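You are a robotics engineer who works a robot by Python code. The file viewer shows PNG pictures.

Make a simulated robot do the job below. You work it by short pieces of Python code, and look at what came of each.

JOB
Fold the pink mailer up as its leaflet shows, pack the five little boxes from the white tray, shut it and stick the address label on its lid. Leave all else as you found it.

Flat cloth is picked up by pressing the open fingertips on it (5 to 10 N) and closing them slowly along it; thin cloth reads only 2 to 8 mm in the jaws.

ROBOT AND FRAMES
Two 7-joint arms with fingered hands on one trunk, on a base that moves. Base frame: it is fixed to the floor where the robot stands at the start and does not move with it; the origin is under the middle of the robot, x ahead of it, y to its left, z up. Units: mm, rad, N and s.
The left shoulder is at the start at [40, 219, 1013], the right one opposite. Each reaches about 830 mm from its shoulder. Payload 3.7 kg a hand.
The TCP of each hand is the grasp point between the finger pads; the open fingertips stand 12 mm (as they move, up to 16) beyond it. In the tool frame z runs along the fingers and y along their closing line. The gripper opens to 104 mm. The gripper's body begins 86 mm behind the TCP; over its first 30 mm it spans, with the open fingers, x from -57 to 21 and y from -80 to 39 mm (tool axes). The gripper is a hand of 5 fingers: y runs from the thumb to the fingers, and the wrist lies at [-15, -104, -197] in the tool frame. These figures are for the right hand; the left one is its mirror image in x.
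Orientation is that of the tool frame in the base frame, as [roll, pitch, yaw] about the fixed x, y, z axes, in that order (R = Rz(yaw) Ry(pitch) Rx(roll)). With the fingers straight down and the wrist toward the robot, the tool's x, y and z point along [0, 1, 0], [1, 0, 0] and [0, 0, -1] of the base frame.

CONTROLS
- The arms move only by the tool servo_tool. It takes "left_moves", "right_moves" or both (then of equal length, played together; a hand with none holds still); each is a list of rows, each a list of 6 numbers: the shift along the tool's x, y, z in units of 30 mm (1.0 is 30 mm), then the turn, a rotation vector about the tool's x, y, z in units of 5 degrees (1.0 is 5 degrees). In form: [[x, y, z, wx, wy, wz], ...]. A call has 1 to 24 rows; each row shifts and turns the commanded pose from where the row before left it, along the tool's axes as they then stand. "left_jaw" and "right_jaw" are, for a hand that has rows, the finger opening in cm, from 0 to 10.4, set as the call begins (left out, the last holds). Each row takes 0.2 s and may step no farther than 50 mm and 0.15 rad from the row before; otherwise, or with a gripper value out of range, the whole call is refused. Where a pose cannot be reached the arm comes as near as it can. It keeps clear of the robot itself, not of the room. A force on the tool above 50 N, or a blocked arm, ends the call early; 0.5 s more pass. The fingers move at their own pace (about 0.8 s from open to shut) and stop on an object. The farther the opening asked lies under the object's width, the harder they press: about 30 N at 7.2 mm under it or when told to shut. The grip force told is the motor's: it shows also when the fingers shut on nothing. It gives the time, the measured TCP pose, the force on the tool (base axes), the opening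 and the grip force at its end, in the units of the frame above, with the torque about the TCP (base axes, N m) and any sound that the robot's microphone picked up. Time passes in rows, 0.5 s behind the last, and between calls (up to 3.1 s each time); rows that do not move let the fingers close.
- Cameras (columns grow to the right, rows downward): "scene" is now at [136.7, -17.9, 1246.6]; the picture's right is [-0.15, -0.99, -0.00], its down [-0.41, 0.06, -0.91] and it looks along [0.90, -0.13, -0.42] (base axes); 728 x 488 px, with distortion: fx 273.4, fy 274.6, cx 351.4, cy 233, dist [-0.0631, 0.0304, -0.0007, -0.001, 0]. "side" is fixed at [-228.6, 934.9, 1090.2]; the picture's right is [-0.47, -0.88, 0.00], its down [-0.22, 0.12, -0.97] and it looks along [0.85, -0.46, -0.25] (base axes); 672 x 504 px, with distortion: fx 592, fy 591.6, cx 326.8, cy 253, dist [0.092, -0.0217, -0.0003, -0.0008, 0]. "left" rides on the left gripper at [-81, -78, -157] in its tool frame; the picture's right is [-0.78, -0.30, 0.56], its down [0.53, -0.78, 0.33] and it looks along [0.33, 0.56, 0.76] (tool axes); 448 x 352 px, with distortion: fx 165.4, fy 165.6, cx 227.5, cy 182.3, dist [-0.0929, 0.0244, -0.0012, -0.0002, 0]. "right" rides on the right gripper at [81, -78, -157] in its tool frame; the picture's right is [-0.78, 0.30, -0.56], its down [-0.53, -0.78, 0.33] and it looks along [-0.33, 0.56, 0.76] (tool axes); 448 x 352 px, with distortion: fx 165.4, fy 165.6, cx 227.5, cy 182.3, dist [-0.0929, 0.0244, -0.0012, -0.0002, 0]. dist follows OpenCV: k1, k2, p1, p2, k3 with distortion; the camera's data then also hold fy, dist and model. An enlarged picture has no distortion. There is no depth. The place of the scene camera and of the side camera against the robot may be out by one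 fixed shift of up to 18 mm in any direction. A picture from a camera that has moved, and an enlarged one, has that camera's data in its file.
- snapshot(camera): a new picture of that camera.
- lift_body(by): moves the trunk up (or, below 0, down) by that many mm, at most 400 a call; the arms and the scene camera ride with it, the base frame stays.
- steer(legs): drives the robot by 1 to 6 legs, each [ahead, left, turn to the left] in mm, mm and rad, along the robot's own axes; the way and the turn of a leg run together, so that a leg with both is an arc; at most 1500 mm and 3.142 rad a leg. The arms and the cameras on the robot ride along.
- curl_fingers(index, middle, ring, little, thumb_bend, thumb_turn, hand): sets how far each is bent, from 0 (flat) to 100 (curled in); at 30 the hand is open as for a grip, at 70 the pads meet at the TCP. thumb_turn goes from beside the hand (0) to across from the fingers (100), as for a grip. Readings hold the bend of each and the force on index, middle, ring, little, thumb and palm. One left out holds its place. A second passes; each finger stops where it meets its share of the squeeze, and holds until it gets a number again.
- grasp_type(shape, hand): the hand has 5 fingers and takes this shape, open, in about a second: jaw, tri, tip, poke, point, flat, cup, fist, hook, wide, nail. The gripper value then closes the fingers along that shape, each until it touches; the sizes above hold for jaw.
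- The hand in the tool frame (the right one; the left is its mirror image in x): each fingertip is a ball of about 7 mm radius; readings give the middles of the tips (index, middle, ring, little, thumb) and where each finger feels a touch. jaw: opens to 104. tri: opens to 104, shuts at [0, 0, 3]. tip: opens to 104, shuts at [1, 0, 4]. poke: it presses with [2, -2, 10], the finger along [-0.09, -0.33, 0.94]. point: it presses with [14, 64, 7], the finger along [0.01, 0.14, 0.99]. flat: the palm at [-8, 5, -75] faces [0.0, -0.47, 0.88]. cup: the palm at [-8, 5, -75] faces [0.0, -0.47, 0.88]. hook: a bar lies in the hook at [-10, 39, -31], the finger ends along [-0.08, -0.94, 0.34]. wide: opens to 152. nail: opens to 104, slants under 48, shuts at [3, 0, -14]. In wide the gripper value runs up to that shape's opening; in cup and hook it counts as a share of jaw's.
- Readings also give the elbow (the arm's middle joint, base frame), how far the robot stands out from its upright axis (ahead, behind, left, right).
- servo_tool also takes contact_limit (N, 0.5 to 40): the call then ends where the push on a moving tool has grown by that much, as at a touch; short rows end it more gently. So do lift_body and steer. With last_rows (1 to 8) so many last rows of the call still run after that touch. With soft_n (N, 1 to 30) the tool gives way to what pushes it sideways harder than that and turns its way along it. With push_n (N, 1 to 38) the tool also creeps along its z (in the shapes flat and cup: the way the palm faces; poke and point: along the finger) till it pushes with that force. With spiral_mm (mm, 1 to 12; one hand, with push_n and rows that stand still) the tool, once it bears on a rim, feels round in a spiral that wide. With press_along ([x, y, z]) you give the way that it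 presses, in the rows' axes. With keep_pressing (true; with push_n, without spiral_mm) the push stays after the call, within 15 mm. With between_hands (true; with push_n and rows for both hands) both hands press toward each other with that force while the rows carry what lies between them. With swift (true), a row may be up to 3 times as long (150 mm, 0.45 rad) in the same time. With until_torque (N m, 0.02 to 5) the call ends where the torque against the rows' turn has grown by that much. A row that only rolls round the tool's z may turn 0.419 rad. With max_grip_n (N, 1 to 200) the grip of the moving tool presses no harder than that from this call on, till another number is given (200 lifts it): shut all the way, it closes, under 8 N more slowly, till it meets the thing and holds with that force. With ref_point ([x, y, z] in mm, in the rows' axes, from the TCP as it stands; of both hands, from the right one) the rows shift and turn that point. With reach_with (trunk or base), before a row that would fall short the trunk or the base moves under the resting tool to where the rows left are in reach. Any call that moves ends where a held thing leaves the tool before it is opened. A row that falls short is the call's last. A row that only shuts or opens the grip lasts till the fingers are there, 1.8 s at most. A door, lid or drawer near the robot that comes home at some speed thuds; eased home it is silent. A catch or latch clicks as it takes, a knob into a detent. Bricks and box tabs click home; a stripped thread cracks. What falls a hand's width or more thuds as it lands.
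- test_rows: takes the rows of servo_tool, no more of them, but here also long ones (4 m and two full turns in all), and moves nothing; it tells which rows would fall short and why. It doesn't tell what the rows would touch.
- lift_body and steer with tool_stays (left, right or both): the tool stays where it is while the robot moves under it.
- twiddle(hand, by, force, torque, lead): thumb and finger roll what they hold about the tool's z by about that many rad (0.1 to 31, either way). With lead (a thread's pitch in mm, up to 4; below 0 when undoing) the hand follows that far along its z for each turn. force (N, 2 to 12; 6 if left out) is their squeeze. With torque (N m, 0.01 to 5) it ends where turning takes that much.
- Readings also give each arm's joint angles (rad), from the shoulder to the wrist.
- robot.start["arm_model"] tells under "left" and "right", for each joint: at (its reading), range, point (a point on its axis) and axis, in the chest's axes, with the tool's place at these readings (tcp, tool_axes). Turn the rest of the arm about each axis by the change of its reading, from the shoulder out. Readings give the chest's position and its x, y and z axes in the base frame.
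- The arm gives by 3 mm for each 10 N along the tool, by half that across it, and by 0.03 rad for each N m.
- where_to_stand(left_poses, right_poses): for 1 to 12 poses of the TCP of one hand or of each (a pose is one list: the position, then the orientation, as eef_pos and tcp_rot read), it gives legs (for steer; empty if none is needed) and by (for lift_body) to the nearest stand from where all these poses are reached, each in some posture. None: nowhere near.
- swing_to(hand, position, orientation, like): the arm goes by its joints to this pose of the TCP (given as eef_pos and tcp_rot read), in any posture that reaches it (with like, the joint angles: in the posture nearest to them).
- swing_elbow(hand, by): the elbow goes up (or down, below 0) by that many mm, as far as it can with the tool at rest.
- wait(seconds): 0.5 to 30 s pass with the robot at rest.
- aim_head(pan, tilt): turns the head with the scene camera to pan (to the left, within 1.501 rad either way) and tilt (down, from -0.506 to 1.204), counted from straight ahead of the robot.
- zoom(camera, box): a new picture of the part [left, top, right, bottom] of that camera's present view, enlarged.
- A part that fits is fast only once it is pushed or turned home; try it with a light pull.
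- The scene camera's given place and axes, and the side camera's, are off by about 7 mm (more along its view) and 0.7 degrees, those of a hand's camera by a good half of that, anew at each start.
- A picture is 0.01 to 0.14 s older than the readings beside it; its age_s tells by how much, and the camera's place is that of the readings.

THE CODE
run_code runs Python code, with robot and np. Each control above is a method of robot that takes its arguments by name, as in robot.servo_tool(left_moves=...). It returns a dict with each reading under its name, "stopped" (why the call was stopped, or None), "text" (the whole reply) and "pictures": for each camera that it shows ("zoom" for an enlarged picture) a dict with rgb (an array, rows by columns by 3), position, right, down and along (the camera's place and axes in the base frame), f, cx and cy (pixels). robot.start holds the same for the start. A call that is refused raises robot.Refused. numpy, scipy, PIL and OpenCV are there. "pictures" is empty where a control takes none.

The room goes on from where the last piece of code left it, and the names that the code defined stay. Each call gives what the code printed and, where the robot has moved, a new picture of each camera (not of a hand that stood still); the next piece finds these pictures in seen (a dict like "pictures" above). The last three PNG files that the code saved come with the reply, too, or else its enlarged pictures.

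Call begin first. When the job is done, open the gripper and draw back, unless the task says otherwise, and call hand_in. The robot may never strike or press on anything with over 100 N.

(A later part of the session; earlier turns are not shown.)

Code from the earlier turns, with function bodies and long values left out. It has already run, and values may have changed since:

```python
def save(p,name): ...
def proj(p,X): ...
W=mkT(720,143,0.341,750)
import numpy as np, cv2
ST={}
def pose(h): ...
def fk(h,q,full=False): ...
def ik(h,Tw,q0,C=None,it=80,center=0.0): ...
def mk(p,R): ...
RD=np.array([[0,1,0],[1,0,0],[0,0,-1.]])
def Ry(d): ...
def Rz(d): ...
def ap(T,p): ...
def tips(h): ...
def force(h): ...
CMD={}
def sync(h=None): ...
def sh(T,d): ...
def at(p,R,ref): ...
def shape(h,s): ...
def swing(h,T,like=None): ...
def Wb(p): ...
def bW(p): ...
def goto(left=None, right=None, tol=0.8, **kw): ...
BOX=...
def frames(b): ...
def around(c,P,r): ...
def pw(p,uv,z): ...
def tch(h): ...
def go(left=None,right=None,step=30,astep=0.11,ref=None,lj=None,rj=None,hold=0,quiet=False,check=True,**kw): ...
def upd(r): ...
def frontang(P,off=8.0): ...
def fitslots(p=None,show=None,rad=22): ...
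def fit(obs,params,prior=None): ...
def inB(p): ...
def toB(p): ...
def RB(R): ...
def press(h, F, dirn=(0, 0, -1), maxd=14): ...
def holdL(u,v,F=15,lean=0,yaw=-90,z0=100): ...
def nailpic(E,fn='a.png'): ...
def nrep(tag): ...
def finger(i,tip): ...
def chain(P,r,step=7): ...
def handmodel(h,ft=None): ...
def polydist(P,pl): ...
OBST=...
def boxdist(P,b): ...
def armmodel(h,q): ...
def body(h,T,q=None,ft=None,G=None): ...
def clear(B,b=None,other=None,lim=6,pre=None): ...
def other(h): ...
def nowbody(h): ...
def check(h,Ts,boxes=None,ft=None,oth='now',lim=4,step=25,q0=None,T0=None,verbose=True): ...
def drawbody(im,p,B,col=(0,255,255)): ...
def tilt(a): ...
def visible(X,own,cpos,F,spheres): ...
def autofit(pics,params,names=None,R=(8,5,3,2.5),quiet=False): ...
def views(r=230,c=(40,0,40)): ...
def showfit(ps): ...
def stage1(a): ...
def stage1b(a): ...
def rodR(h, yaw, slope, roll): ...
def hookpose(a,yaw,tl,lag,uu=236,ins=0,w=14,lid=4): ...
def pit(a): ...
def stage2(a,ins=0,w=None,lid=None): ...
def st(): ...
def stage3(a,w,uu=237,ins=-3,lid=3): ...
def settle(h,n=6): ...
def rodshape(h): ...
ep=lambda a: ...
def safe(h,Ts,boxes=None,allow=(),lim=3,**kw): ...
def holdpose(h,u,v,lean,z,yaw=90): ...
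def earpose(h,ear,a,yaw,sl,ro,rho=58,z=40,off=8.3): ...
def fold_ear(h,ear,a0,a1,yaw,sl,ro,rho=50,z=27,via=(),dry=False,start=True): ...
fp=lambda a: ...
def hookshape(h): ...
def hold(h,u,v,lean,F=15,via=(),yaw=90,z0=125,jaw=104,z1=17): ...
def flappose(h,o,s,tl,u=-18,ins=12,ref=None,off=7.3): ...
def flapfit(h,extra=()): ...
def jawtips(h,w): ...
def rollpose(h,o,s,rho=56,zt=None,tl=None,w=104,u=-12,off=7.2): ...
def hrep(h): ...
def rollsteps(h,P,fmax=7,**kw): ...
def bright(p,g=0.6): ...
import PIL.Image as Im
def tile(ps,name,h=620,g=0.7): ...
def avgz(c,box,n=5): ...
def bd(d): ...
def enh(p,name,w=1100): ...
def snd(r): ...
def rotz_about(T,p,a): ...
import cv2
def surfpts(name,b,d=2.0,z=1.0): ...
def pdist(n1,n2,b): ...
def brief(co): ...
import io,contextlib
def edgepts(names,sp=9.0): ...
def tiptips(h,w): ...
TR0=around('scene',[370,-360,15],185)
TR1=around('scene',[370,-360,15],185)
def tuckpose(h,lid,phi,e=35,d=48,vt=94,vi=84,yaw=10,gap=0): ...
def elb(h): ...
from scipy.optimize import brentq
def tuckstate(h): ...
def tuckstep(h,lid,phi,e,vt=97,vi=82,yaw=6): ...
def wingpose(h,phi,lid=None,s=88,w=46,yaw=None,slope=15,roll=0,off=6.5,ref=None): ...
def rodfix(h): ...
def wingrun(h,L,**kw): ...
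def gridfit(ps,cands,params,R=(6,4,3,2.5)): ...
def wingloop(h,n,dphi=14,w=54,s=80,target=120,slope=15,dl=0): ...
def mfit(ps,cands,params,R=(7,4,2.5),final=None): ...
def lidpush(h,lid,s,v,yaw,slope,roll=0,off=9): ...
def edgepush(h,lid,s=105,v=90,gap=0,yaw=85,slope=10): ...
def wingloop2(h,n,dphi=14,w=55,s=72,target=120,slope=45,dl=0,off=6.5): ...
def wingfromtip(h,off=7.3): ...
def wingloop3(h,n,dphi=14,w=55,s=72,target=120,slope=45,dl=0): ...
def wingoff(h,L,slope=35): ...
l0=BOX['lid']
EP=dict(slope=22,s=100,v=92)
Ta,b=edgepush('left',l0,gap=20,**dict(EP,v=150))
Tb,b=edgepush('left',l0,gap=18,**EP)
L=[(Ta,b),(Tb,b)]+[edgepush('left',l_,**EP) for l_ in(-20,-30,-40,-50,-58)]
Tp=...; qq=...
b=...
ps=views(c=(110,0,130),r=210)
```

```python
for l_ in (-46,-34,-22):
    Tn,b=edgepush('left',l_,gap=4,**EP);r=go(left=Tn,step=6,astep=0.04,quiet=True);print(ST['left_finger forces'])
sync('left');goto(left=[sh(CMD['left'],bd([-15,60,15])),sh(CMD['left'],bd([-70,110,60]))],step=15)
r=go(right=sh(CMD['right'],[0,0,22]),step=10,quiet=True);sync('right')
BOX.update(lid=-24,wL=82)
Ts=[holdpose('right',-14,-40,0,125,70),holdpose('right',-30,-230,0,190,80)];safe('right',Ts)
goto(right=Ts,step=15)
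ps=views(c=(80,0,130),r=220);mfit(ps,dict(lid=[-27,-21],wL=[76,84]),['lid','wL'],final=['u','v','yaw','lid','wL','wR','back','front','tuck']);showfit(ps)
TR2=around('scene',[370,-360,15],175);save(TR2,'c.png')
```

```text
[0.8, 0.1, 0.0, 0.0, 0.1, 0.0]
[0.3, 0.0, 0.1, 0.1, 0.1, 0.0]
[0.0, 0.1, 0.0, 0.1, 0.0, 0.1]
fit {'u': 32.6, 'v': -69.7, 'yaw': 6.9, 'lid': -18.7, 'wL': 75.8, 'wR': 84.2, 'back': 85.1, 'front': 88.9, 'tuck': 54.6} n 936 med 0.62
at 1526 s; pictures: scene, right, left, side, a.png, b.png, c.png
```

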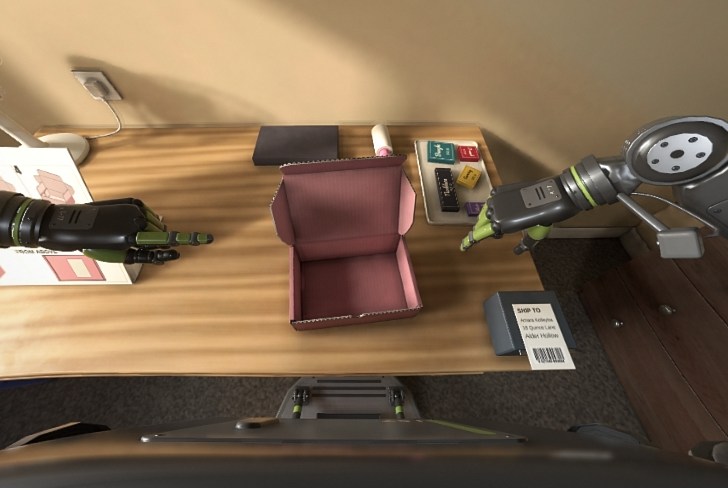

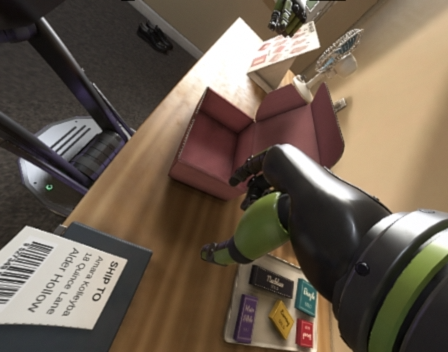

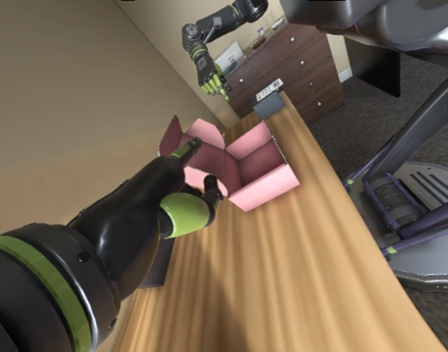

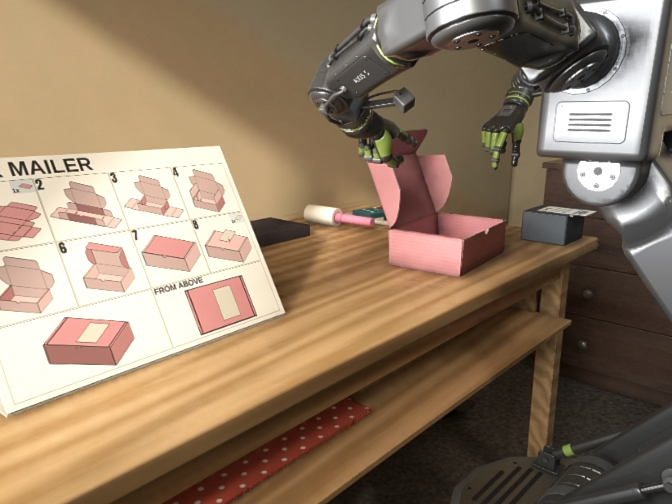

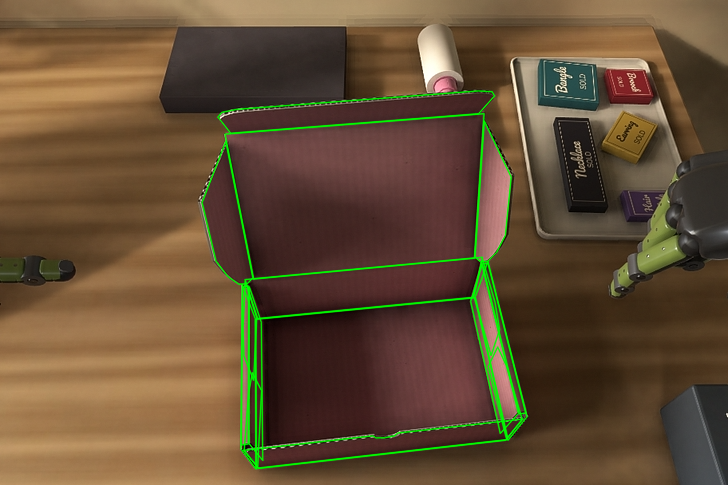

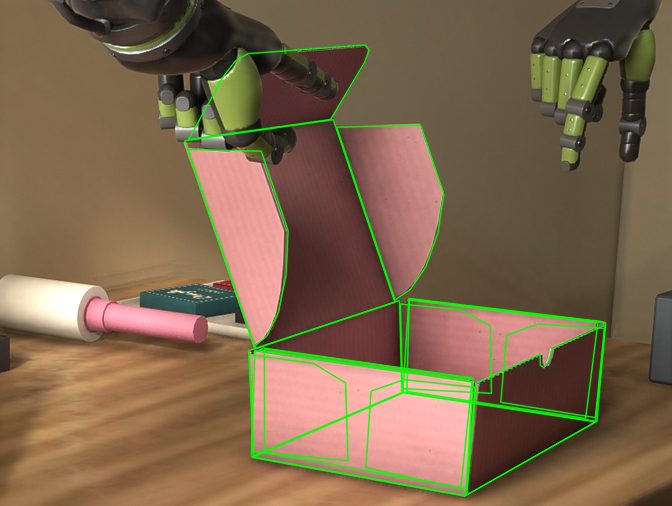

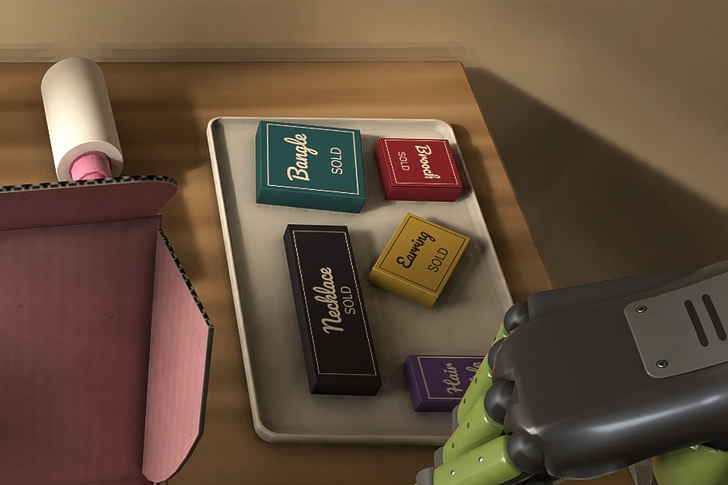

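```python
from scipy.optimize import least_squares
C0=dict(bangle=[(263,141),(358,149),(365,207),(267,197)],brooch=[(377,155),(440,155),(457,195),(391,196)],earring=[(407,219),(466,237),(437,287),(376,266)],necklace=[(292,228),(349,229),(387,359),(323,358)],hair=[(413,336),(525,336),(540,374),(424,373)])
def cub(x,z0=3):
    u,v,yaw,a,b_,h=x;R=Rz(yaw);c=np.array([[1,1],[1,-1],[-1,-1],[-1,1]])*[a/2,b_/2]
    top=np.c_[c,np.full(4,h)]@R.T+[u,v,0];bot=top.copy();bot[:,2]=z0;return top,bot
ITEM={}
for n,cs in C0.items():
    P_=np.array([pw(TR0,c,25) for c in cs]);c=P_.mean(0);e1=(P_[0]+P_[1]-P_[2]-P_[3])/2;e2=(P_[0]+P_[3]-P_[1]-P_[2])/2
    ITEM[n]=np.array([c[0],c[1],np.degrees(np.arctan2(e1[1],e1[0])),np.linalg.norm(e1),np.linalg.norm(e2),25.])
from scipy.ndimage import map_coordinates
def fititem(x,ps,z0=3,Rs=(6,4,2.5,1.5),free=range(6)):
    x=np.array(x,float);free=list(free);ims=[cv2.GaussianBlur(p['rgb'].astype(np.float32),(0,0),0.7) for p in ps]
    def edges(x):
        t,b_=cub(x,z0);return [(t[i],t[(i+1)%4]) for i in range(4)]+[(b_[i],b_[(i+1)%4]) for i in range(4)]+[(t[i],b_[i]) for i in range(4)]
    ts=np.linspace(0.15,0.85,8)
    def pts(x): return np.array([[a*(1-t)+b_*t for t in ts] for a,b_ in edges(x)]).reshape(-1,3)
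    for Rr in Rs:
        M=[];X=pts(x);t,b_=cub(x,z0);cen=t.mean(0)
        for p,im in zip(ps,ims):
            c=bW(np.array(p['position']));fv=[((t[i]+t[(i+1)%4])/2-cen)@(c-(t[i]+t[(i+1)%4])/2)>0 for i in range(4)]
            vis=np.repeat([True]*4+fv+[fv[i]!=fv[i-1] for i in range(4)],8);wgt=np.repeat([0.35 if fv[i] else 1 for i in range(4)]+[1]*8,8)
            uv=proj(p,Wb(X));d=uv.reshape(12,8,2);d=np.repeat(d[:,-1]-d[:,0],8,0);d/=np.linalg.norm(d,axis=1)[:,None]+1e-9;nn=np.c_[-d[:,1],d[:,0]]
            s=p['f']/np.linalg.norm(cen-c);off=np.linspace(-Rr,Rr,31);S=uv[:,None]+nn[:,None]*off[None,:,None]*s
            sm=lambda Q:np.stack([map_coordinates(im[...,k],[Q[...,1],Q[...,0]],order=1,mode='nearest') for k in range(3)],-1)
            # colour-step (chroma) edge, so the printed white frame does not count as much
            A,Bq=sm(S+nn[:,None]*0.9*s),sm(S-nn[:,None]*0.9*s);g=np.linalg.norm(np.log(A+10)-np.log(Bq+10),axis=-1)*np.exp(-0.5*(off/Rr)**2)
            k=g.argmax(1);vis=vis&(g.max(1)>0.15)&(uv[:,0]>5)&(uv[:,0]<im.shape[1]-5)&(uv[:,1]>5)&(uv[:,1]<im.shape[0]-5)
            M.append((p,vis,(uv+nn*off[k][:,None]*s)[vis],nn[vis],s,wgt[vis]))
        def f(y):
            xx=x.copy();xx[free]=y;X=pts(xx);return np.concatenate([w*((proj(p,Wb(X[v]))-u_)*n_).sum(1)/s for p,v,u_,n_,s,w in M if v.any()])
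        rs=least_squares(f,x[free],loss='cauchy',f_scale=0.8);x[free]=rs.x
    return x,np.median(np.abs(rs.fun))
def drawitems(p,items,z0s=None,sc=2):
    im=cv2.resize(p['rgb'],None,fx=sc,fy=sc,interpolation=cv2.INTER_CUBIC)
    for n,x in items.items():
        t,b_=cub(x,(z0s or {}).get(n,3));T_,B_=[(proj(p,Wb(a))+0.5)*sc-0.5 for a in(t,b_)]
        for i in range(4):
            for a,c in((T_[i],T_[(i+1)%4]),(B_[i],B_[(i+1)%4]),(T_[i],B_[i])): cv2.line(im,tuple(np.round(a*16).astype(int)),tuple(np.round(c*16).astype(int)),(0,255,0),1,cv2.LINE_AA,4)
    return im
goto(right=sh(CMD['right'],[-60,-110,30]))
TR2=around('scene',[370,-360,15],150)
TRS=around('side',[470,-360,15],90)
for n in ITEM:
    ITEM[n],m=fititem(ITEM[n],[TR0,TR1,TR2]);print(n,ITEM[n].round(1),round(m,2))
Im.fromarray(drawitems(TR2,ITEM)).save('a.png');Im.fromarray(drawitems(TRS,ITEM,sc=1.5)).save('b.png')
```

```text
bangle [ 448.6 -333.3   -3.    77.1   71.8   28.9] 0.53
brooch [ 462.1 -424.    -1.3   55.5   53.    17.2] 0.33
earring [ 363.  -404.9  -32.8   65.3   46.1   18.5] 0.17
necklace [ 320.  -330.5   -1.4  150.2   43.2   14.8] 0.25
hair [ 251.  -415.8   -0.6   39.4   82.2   12.5] 0.27
at 1528 s; pictures: scene, right, side, a.png, b.png
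```

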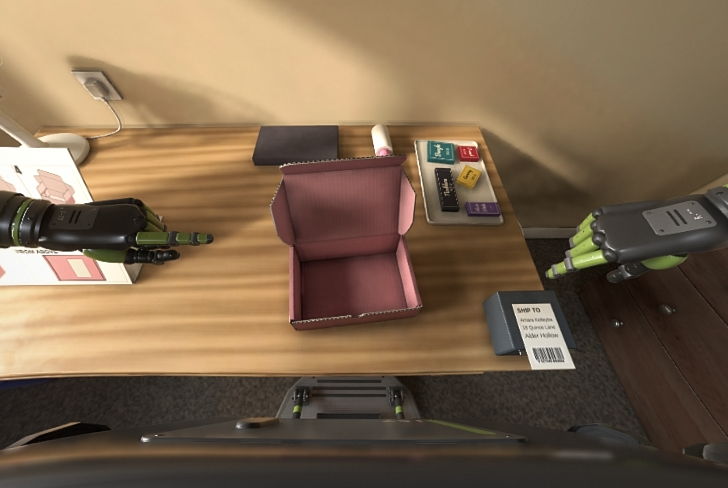

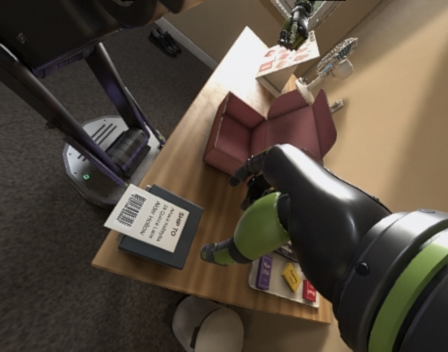

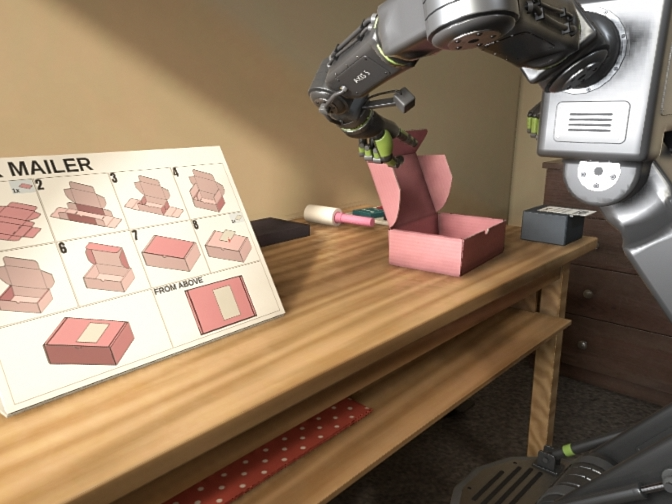

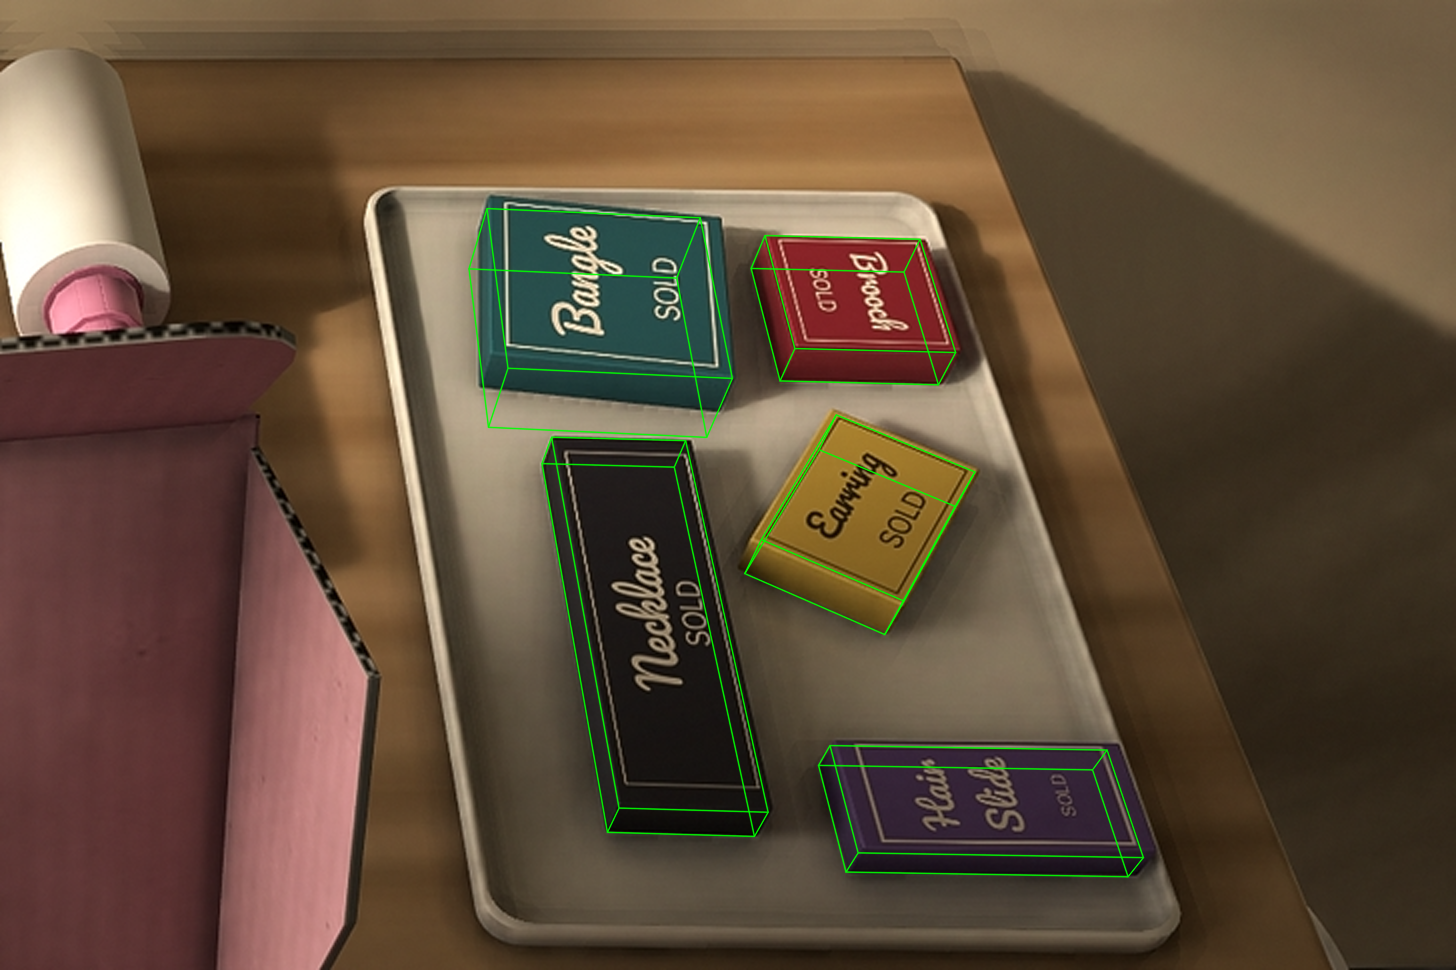

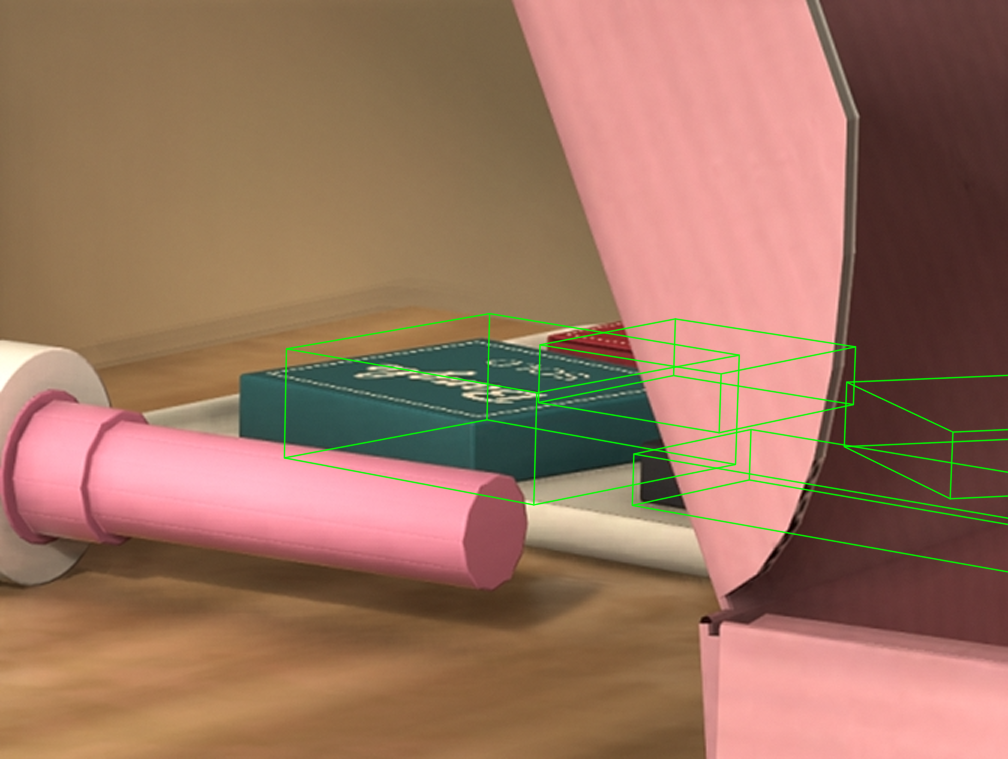

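```python
def s2(c,sc=2): return (np.array(c,float)+0.5)/sc-0.5
OB=dict(bangle=([(491,196),(722,217),(733,378),(492,352)],{3:(479,386),2:(717,411)}),
 hair=([(833,742),(1118,742),(1155,852),(858,851)],{3:(846,872),2:(1134,877),0:(819,765)}),
 necklace=([(553,437),(691,440),(769,808),(620,806)],{3:(607,832),2:(754,836),0:(542,464)}),
 earring=([(836,410),(977,470),(903,600),(760,538)],{3:(745,573),2:(885,634)}),
 brooch=([(766,236),(927,239),(958,350),(795,347)],{3:(780,380),2:(939,384),0:(751,268)}))
names=list(OB)
def res(y):
    z0=y[-1];out=[]
    for i,n in enumerate(names):
        t,b_=cub(y[6*i:6*i+6],z0)
        out+=list((proj(TR2,Wb(t))-s2(OB[n][0])).ravel())
        for k,c in OB[n][1].items(): out+=list(proj(TR2,Wb(b_[k:k+1]))[0]-s2(c))
        out+=list(0.5*(proj(TR0,Wb(t))-np.array(C0[n])).ravel())
        if n=='bangle': out+=list(0.6*(proj(TRS,Wb(t[[0,3]]))-s2([(241,375),(477,423)],1.5)).ravel())
        if n=='necklace': out+=list(0.6*(proj(TRS,Wb(t[[0]]))-s2([(641,447)],1.5)).ravel())
    return np.array(out)
rs=least_squares(res,np.r_[np.concatenate([ITEM[n] for n in names]),3],loss='soft_l1')
ZT=rs.x[-1];print('tray floor',ZT.round(1),np.abs(rs.fun).mean().round(2))
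for i,n in enumerate(names): ITEM[n]=rs.x[6*i:6*i+6];print(n,ITEM[n].round(1))
z0s={n:ZT for n in ITEM}
Im.fromarray(drawitems(TR2,ITEM,z0s)).save('a.png')
for z in (10,14,18): print(z,[pw(TR2,s2(c),z).round(0).tolist() for c in[(378,190),(925,193),(1180,925),(490,930)]])
print([pw(TRS,s2(c,1.5),z).round(0).tolist() for c,z in[((600,515),12),((600,515),15),((600,555),0)]])
```

```text
tray floor 4.3 0.46
bangle [ 462.9 -339.2   -8.    78.9   78.4   19.4]
hair [ 249.9 -416.1   -0.3   39.5   84.1   16.3]
necklace [ 318.4 -330.2   -1.6  148.8   43.7   16.9]
earring [ 362.8 -404.7  -32.8   66.9   46.5   19.4]
brooch [ 460.3 -423.8   -1.5   54.5   53.8   19.1]
10 [[521.0, -270.0, 10.0], [522.0, -464.0, 10.0], [209.0, -462.0, 10.0], [205.0, -265.0, 10.0]]
14 [[516.0, -269.0, 14.0], [517.0, -461.0, 14.0], [206.0, -460.0, 14.0], [202.0, -264.0, 14.0]]
18 [[511.0, -267.0, 18.0], [512.0, -458.0, 18.0], [203.0, -457.0, 18.0], [200.0, -262.0, 18.0]]
[[366.0, -260.0, 12.0], [357.0, -248.0, 15.0], [375.0, -272.0, 0.0]]
at 1528 s; pictures: a.png
```

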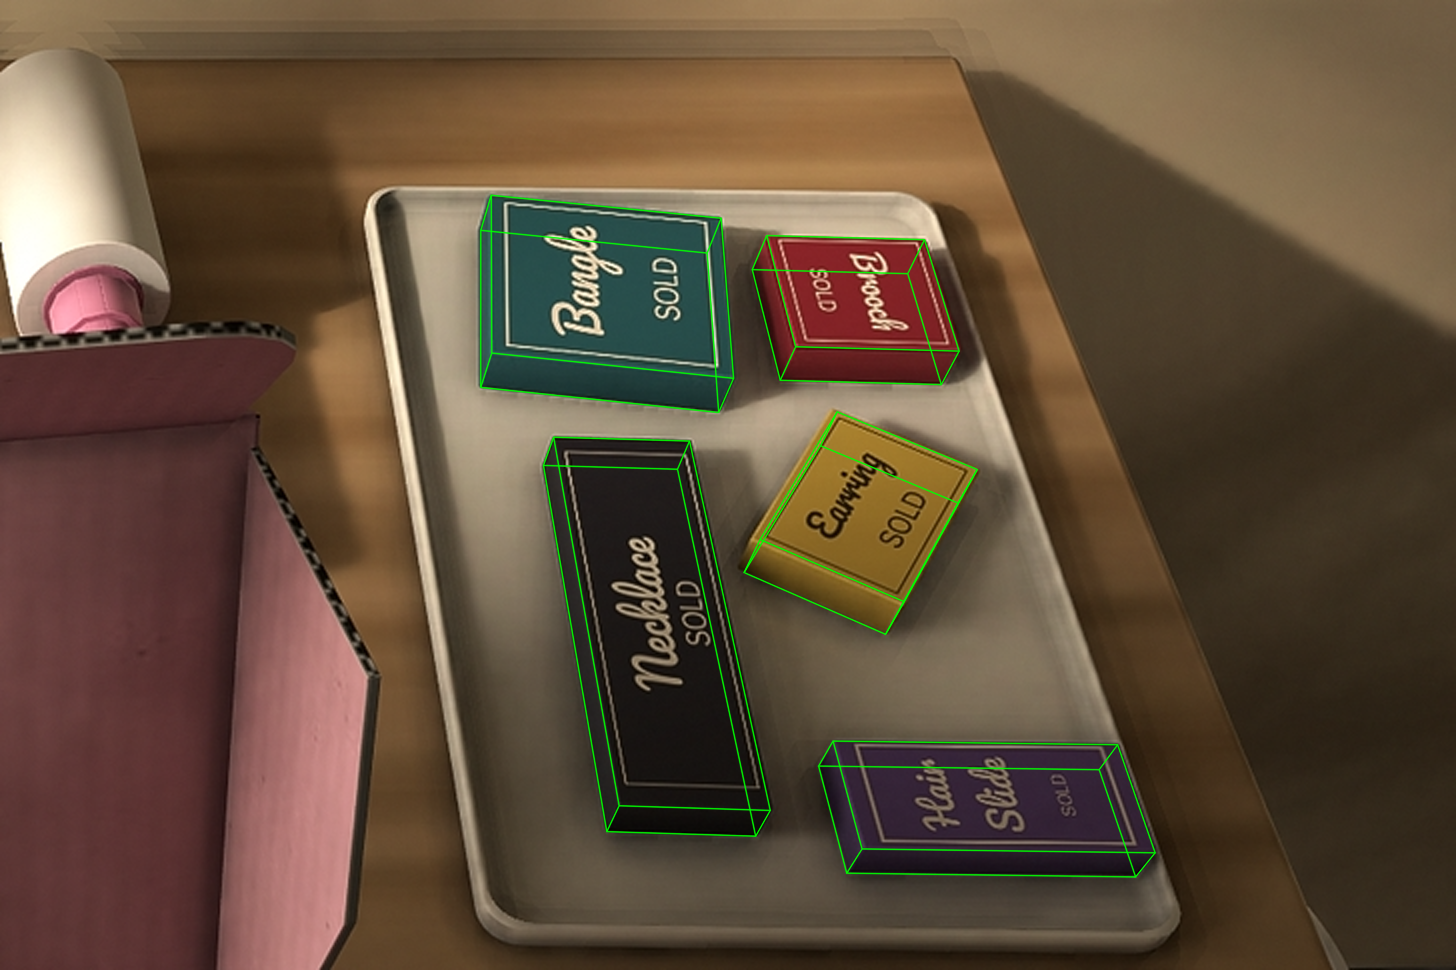

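```python
Tpark=mk([-110,230,330],Rz(-80)@Ry(-15)@RD);q,res=check('left',[Tpark],lim=40);goto(left=Tpark,step=20)
Tv=mk([120,-370,150],Rz(20)@RD);q,res=check('right',[mk([30,-380,210],Rz(60)@RD),Tv],lim=30)
goto(right=[mk([30,-380,210],Rz(60)@RD),Tv],step=25)
shape('right','tri');sync('right');go(right=CMD['right'],rj=80,hold=5,quiet=True);settle('right');print(ST['right_fingertips'],ST['right_joint angles'],elb('right'),elb('left'))
def pickpose(n,rot=0,z=None):
    x=ITEM[n];return at([x[0],x[1],ZT+8.6 if z is None else z],Rz(x[2]+rot)@RD,[0,0,3.8])
def toBase(T):
    from scipy.spatial.transform import Rotation as Rot
    M=W@T;return list(np.round(M[:3,3],1))+list(np.round(Rot.from_matrix(M[:3,:3]).as_euler('xyz'),3))
r=robot.where_to_stand(right_poses=[[float(v) for v in toBase(pickpose(n,ro))] for n,ro in[('bangle',0),('brooch',0),('earring',0),('necklace',90),('hair',0)]]);print(r['text'])
```

```text
0 q [ 1.08  2.2  -0.97  2.33  2.79 -1.24 -1.38] margin 0.07  {}
0 q [ 0.25  1.9  -0.47  2.17  2.24 -0.74 -0.89] margin 0.34  {}
1 q [-0.61  2.54 -0.18  2.15  2.43  0.23 -0.22] margin 0.03  {}
[[8.1, 47.3, 3.6], [-8.7, 47.0, 5.2], [-23.0, -6.7, -56.0], [-35.7, -7.7, -61.9], [0.4, -48.0, 3.0]] [-0.614, 2.56, -0.195, 2.166, 2.417, 0.264, -0.197] [ -90. -458.  612.] [-411.  428.  486.]
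legs: [[150.0, -75.0, 0.0]]
by: -100.0
at 1539 s; pictures: scene, right, left, side
```

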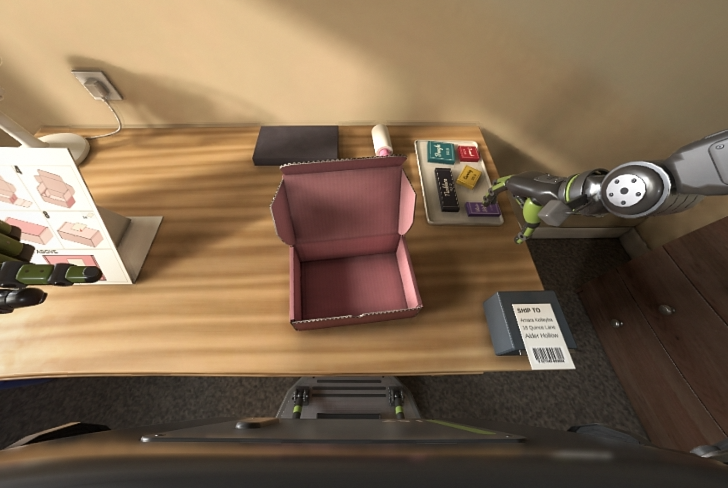

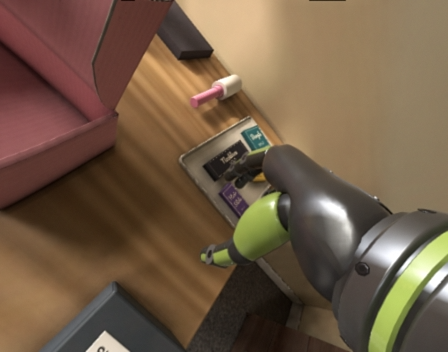

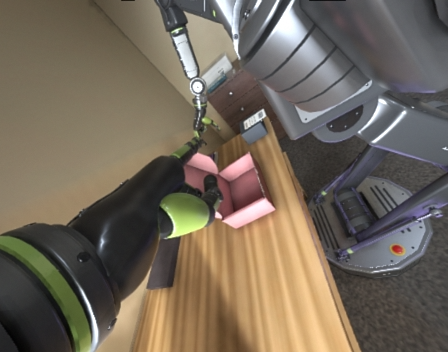

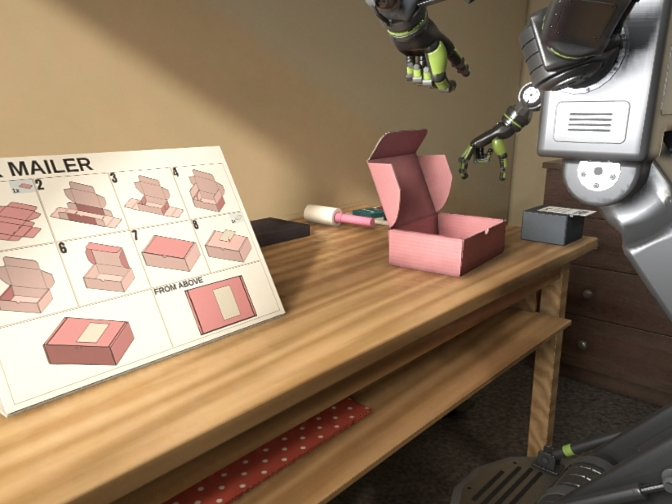

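```python
r=robot.swing_elbow(hand='right',by=-260);upd(r);sync('right');print(r['stopped'],ST['right_joint angles'],elb('right'),pose('right')[:3,3].round(0))
import contextlib
@contextlib.contextmanager
def stand(du,dv,dz):
    c0=list(ST['chest position']);ST['chest position']=list(np.array(c0)+W[:3,:3]@[du,dv,dz])
    try: yield
    finally: ST['chest position']=c0
for st in [(110,0,0),(120,-20,-50),(140,-20,-50)]:
    print(st)
    with stand(*st):
        for n,ro in[('earring',0),('brooch',0),('bangle',0),('necklace',90),('hair',0)]:
            Tp=pickpose(n,ro);print(n,end=' ')
            q,res=check('right',[Tp],lim=-50,T0=sh(Tp,[0,0,1]),q0=np.array([0.8,0.6,-0.9,1.2,0.5,-1.0,0.5]),oth=None)
```

```text
None [-0.599, 2.512, -0.171, 2.168, 2.566, 0.227, -0.374] [-100. -473.  609.] [ 119. -369.  150.]
(110, 0, 0)
earring 0 q [ 0.61  0.73 -0.73  1.52  0.34 -1.3   1.13] margin 0.71  {'index/tray': -20.8, 'middle/tray': -22.7, 'ring/tray': 8.5, 'thumb/tray': -21.2}
brooch 0 q [ 0.9   0.62 -0.82  0.91  0.85 -0.84  0.19] margin 0.88  {'index/tray': -20.8, 'middle/tray': -22.7, 'ring/tray': 8.5, 'thumb/tray': -21.2}
bangle 0 q [ 0.87  0.5  -0.83  1.04  0.55 -0.97  0.58] margin 0.9  {'index/tray': -20.8, 'middle/tray': -22.7, 'ring/tray': 8.5, 'thumb/tray': -21.2}
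necklace 0 q [ 0.89  0.74 -0.97  1.09  1.75 -1.3  -1.45] margin 0.7  {'index/tray': -20.8, 'middle/tray': -22.7, 'ring/tray': 8.5, 'thumb/tray': -21.2}
hair 0 q [ 0.3   1.2  -0.73  1.91  0.62 -0.83  0.82] margin 0.6  {'index/tray': -20.8, 'middle/tray': -22.7, 'ring/tray': 8.5, 'thumb/tray': -9.4}
(120, -20, -50)
earring 0 q [ 0.65  0.76 -0.72  1.68  0.37 -1.46  1.15] margin 0.54  {'index/tray': -20.8, 'middle/tray': -22.7, 'ring/tray': 8.5, 'thumb/tray': -21.2}
brooch 0 q [ 0.9   0.68 -0.8   1.14  0.8  -0.99  0.32] margin 1.01  {'index/tray': -20.8, 'middle/tray': -22.7, 'ring/tray': 8.5, 'thumb/tray': -21.2}
bangle 0 q [ 0.9   0.53 -0.82  1.23  0.54 -1.14  0.64] margin 0.87  {'index/tray': -20.8, 'middle/tray': -22.7, 'ring/tray': 8.5, 'thumb/tray': -21.2}
necklace 0 q [ 0.92  0.81 -0.96  1.29  1.74 -1.33 -1.28] margin 0.68  {'index/tray': -20.8, 'middle/tray': -22.7, 'ring/tray': 8.5, 'thumb/tray': -21.2}
hair 0 q [ 0.34  1.26 -0.69  2.07  0.67 -0.97  0.87] margin 0.45  {'index/tray': -20.8, 'middle/tray': -22.7, 'ring/tray': 8.5, 'thumb/tray': -9.4}
(140, -20, -50)
earring 0 q [ 0.6   0.8  -0.71  1.76  0.38 -1.49  1.18] margin 0.52  {'index/tray': -20.8, 'middle/tray': -22.7, 'ring/tray': 8.5, 'thumb/tray': -21.2}
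brooch 0 q [ 0.85  0.74 -0.78  1.26  0.79 -1.01  0.38] margin 0.99  {'index/tray': -20.8, 'middle/tray': -22.7, 'ring/tray': 8.5, 'thumb/tray': -21.2}
bangle 0 q [ 0.85  0.58 -0.81  1.34  0.54 -1.18  0.69] margin 0.83  {'index/tray': -20.8, 'middle/tray': -22.7, 'ring/tray': 8.5, 'thumb/tray': -21.2}
necklace 0 q [ 0.88  0.87 -0.96  1.39  1.75 -1.3  -1.24] margin 0.71  {'index/tray': -20.8, 'middle/tray': -22.7, 'ring/tray': 8.5, 'thumb/tray': -21.2}
hair 0 q [ 0.28  1.33 -0.69  2.13  0.64 -0.93  0.95] margin 0.38  {'index/tray': -20.8, 'middle/tray': -22.7, 'ring/tray': 8.5, 'thumb/tray': -9.4}
at 1540 s; pictures: scene, side
```

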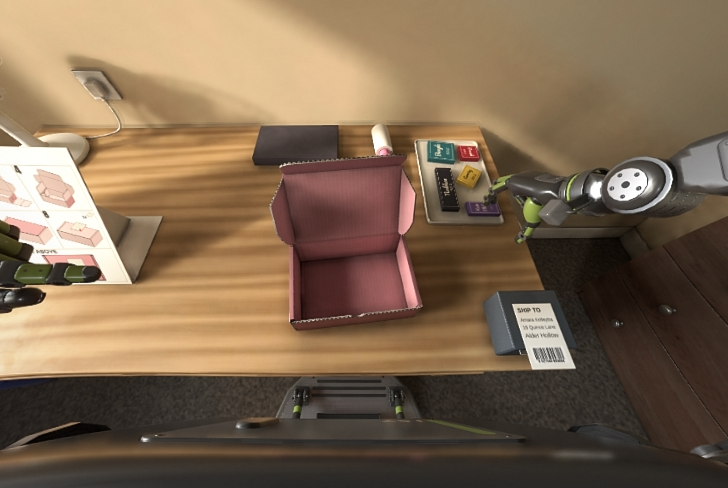

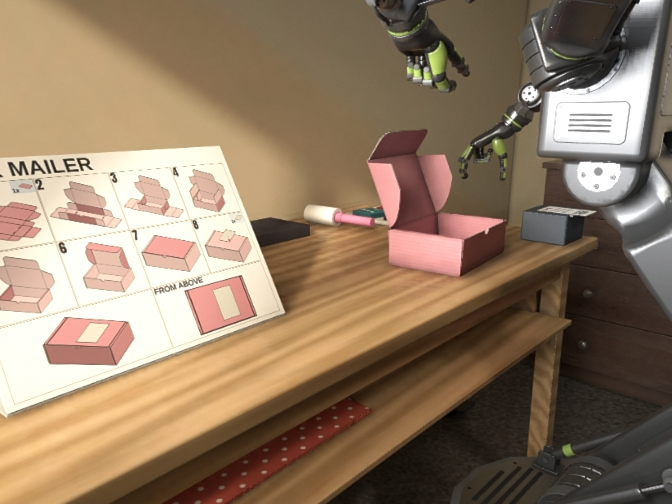

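```python
goto(right=mk([90,-370,170],Rz(80)@RD),step=20);print(ST['right_joint angles'],elb('right'))
r=robot.swing_elbow(hand='right',by=float(300-elb('right')[2]));upd(r);sync('right');print(r['stopped'],ST['right_joint angles'],elb('right'))
Tv=mk([170,-370,120],Rz(10)@RD);q,res=check('right',[mk([140,-370,130],Rz(45)@RD),Tv],lim=30)
```

```text
[-0.744, 1.946, 0.398, 1.852, 2.447, -0.859, -1.333] [-160. -575.  489.]
None [-1.152, 1.791, 0.948, 1.85, 2.208, -1.005, -1.169] [-178. -591.  432.]
0 q [-1.1   1.86  0.73  1.89  1.84 -0.54 -0.4 ] margin 0.03  {}
1 q [-1.12  1.98  0.69  1.99  0.92 -0.61  1.02] margin 0.03  {}
at 1545 s; pictures: scene, right, side
```

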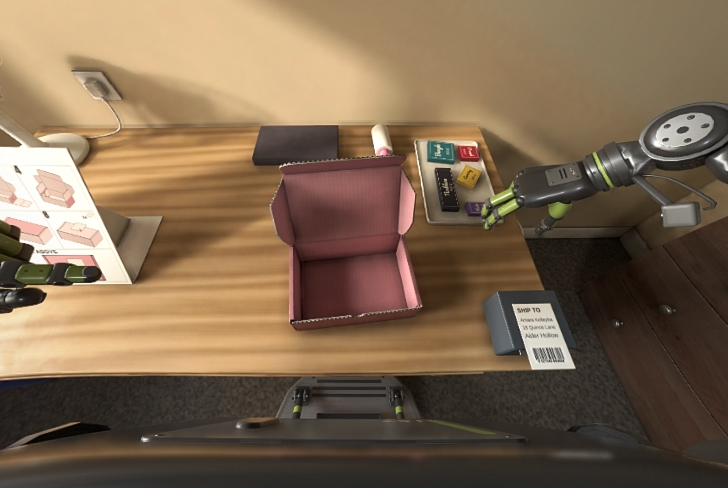

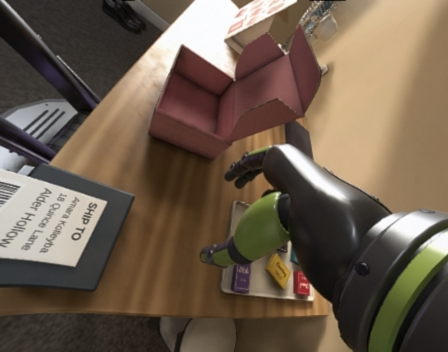

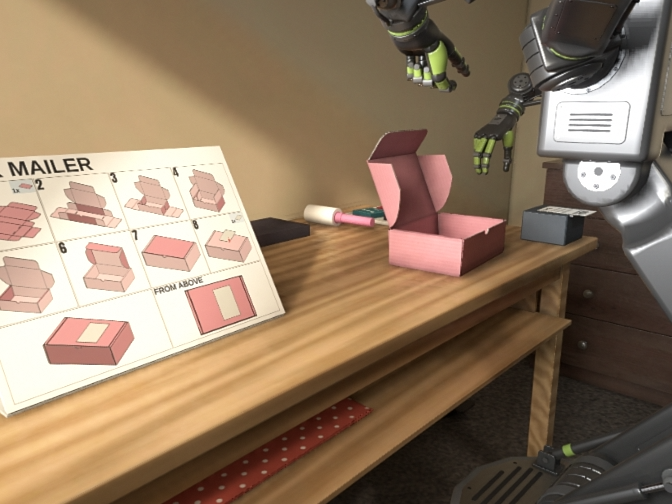

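```python
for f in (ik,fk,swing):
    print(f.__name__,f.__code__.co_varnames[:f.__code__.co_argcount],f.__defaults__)
Tn=mk([90,-400,230],Rz(75)@RD);goto(right=Tn,step=20)
q0=np.array(ST['right_joint angles']);print(q0)
q1,res=check('right',[Tn],T0=sh(Tn,[0,0,1]),q0=np.array([0.8,1.3,-0.7,1.7,2.0,-1.2,-0.9]),oth=None)
for t in np.linspace(0,1,6):
    o_=fk('right',q0*(1-t)+q1*t);M=o_[0] if isinstance(o_,tuple) else o_
    print(round(t,1),np.round(M[:3,3],0))
```

```text
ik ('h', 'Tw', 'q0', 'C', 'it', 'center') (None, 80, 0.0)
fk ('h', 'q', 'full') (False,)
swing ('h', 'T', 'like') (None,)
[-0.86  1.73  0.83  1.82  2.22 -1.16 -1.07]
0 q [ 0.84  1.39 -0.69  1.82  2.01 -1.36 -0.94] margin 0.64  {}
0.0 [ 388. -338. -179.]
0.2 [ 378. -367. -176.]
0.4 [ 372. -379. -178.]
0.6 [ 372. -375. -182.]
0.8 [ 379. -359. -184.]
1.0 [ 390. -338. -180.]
at 1547 s; pictures: scene, right, side
```

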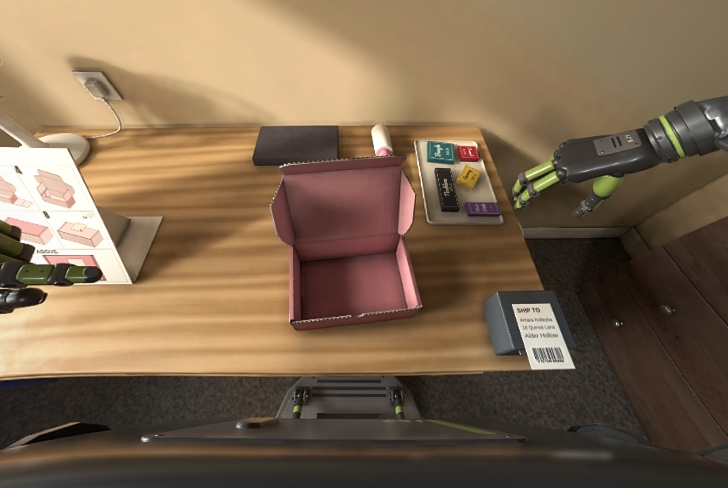

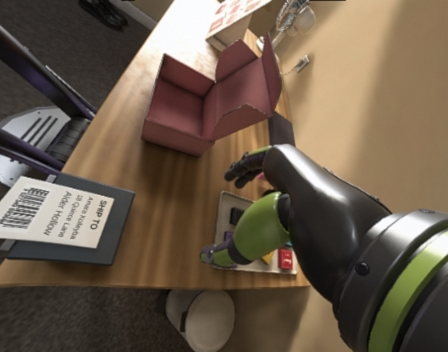

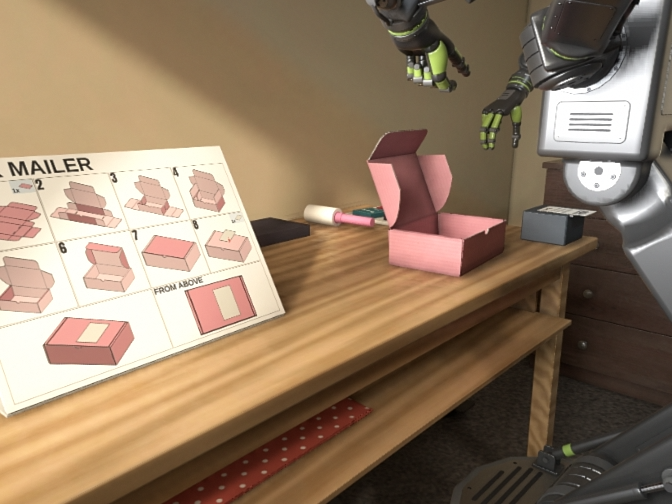

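```python
swing('right',Tn,[float(v) for v in q1]);sync('right');print(ST['right_joint angles'],elb('right'))
Ts=[mk([200,-385,150],Rz(60)@RD),mk([240,-385,130],Rz(20)@RD),mk([250,-395,120],Rz(-10)@RD)]
q,res=check('right',Ts,lim=30);goto(right=Ts,step=20);print(ST['right_joint angles'],elb('right'))
r=robot.steer(legs=[[110,0,0]]);upd(r);sync('left');sync('right');print(r['stopped'],bW(np.array(ST['chest position'])).round(0),pose('right')[:3,3].round(0),pose('left')[:3,3].round(0))
```

```text
[0.787, 1.384, -0.625, 1.829, 2.004, -1.377, -0.937] [-195. -593.  370.]
0 q [ 0.85  1.05 -0.74  1.51  1.67 -1.25 -0.79] margin 0.64  {}
1 q [ 0.83  1.04 -0.82  1.65  1.15 -1.03  0.13] margin 0.83  {}
2 q [ 0.82  0.97 -0.84  1.72  0.74 -1.23  0.8 ] margin 0.78  {}
[0.81, 0.972, -0.831, 1.719, 0.74, -1.222, 0.796] [-110. -533.  289.]
None [-186.  -62.  411.] [ 363. -396.  118.] [  5. 232. 330.]
at 1558 s; pictures: scene, right, left, side
```

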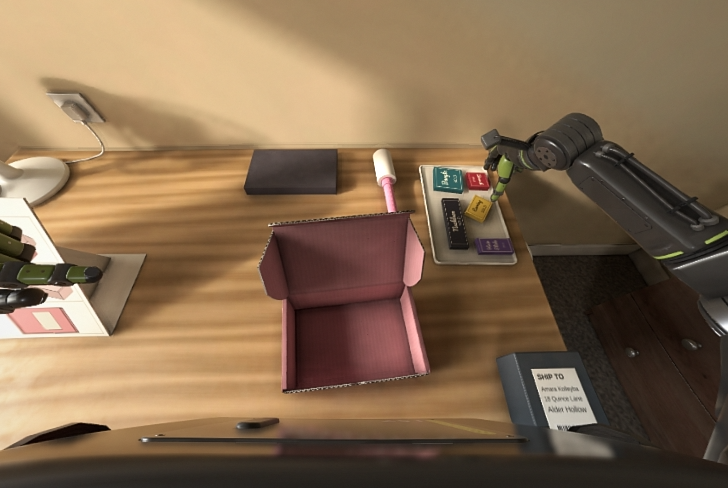

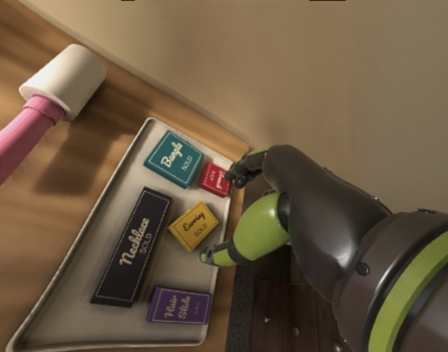

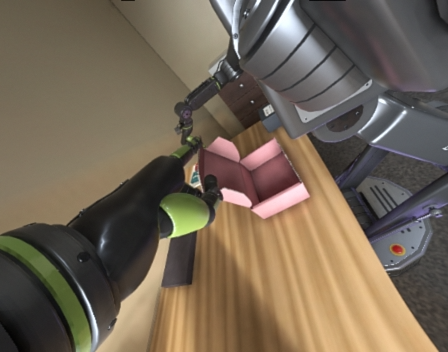

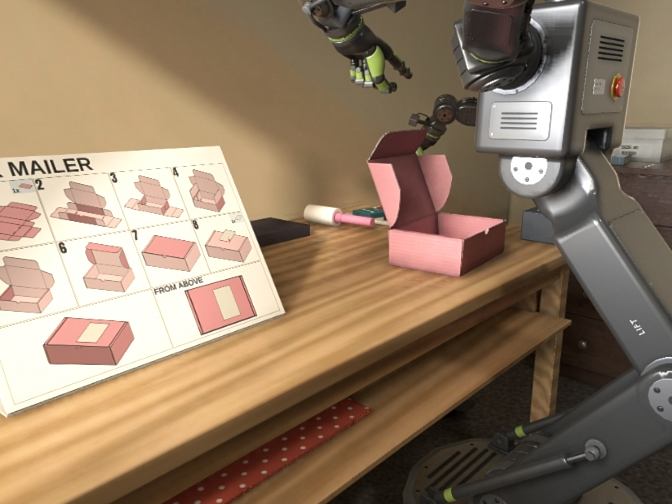

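```python
OBST['tray']=((200,525),(-465,-262),(0,3))
def tipsover(p,h='right',sc=2,items=None):
    im=drawitems(p,ITEM if items is None else items,z0s,sc)
    for t in tips(h)[[0,1,4]]:
        c=(proj(p,Wb(t[None]))[0]+0.5)*sc-0.5;cv2.circle(im,tuple(np.round(c).astype(int)),int(7*sc*p['f']/np.linalg.norm(t-bW(np.array(p['position'])))),(0,255,255),1,cv2.LINE_AA)
    return im
Tp=pickpose('earring');Th=sh(Tp,[0,0,26])
safe('right',[sh(Tp,[0,0,70]),Th]);goto(right=[sh(Tp,[0,0,70]),Th],rj=82,step=15)
hrep('right');print(tips('right').round(1),ST['right_fingertips'])
p=around('scene',[390,-380,20],120);Im.fromarray(tipsover(p)).save('a.png')
tile([robot.zoom(camera='right',box=[130,110,330,310])['pictures']['zoom']],'b.png',800,0.8)
```

```text
tips [[331.8, -396.8, 38.5], [320.6, -409.6, 38.6], [251.3, -341.1, 39.6]] ff [0.1, 0.0, 0.0, 0.0, 0.0, 0.1] w 81.2 F [ 1.1 -0.7 -0.4]
[[ 409.6 -423.8   38.5]
 [ 400.  -437.8   38.6]
 [ 346.3 -419.8   98.4]
 [ 338.6 -429.9  104.3]
 [ 323.  -378.2   39.6]] [[8.3, 48.6, 3.7], [-8.7, 48.2, 3.7], [-23.0, -6.7, -56.0], [-35.7, -7.7, -61.9], [-0.5, -48.8, 2.7]]
at 1561 s; pictures: scene, right, side, a.png, b.png
```

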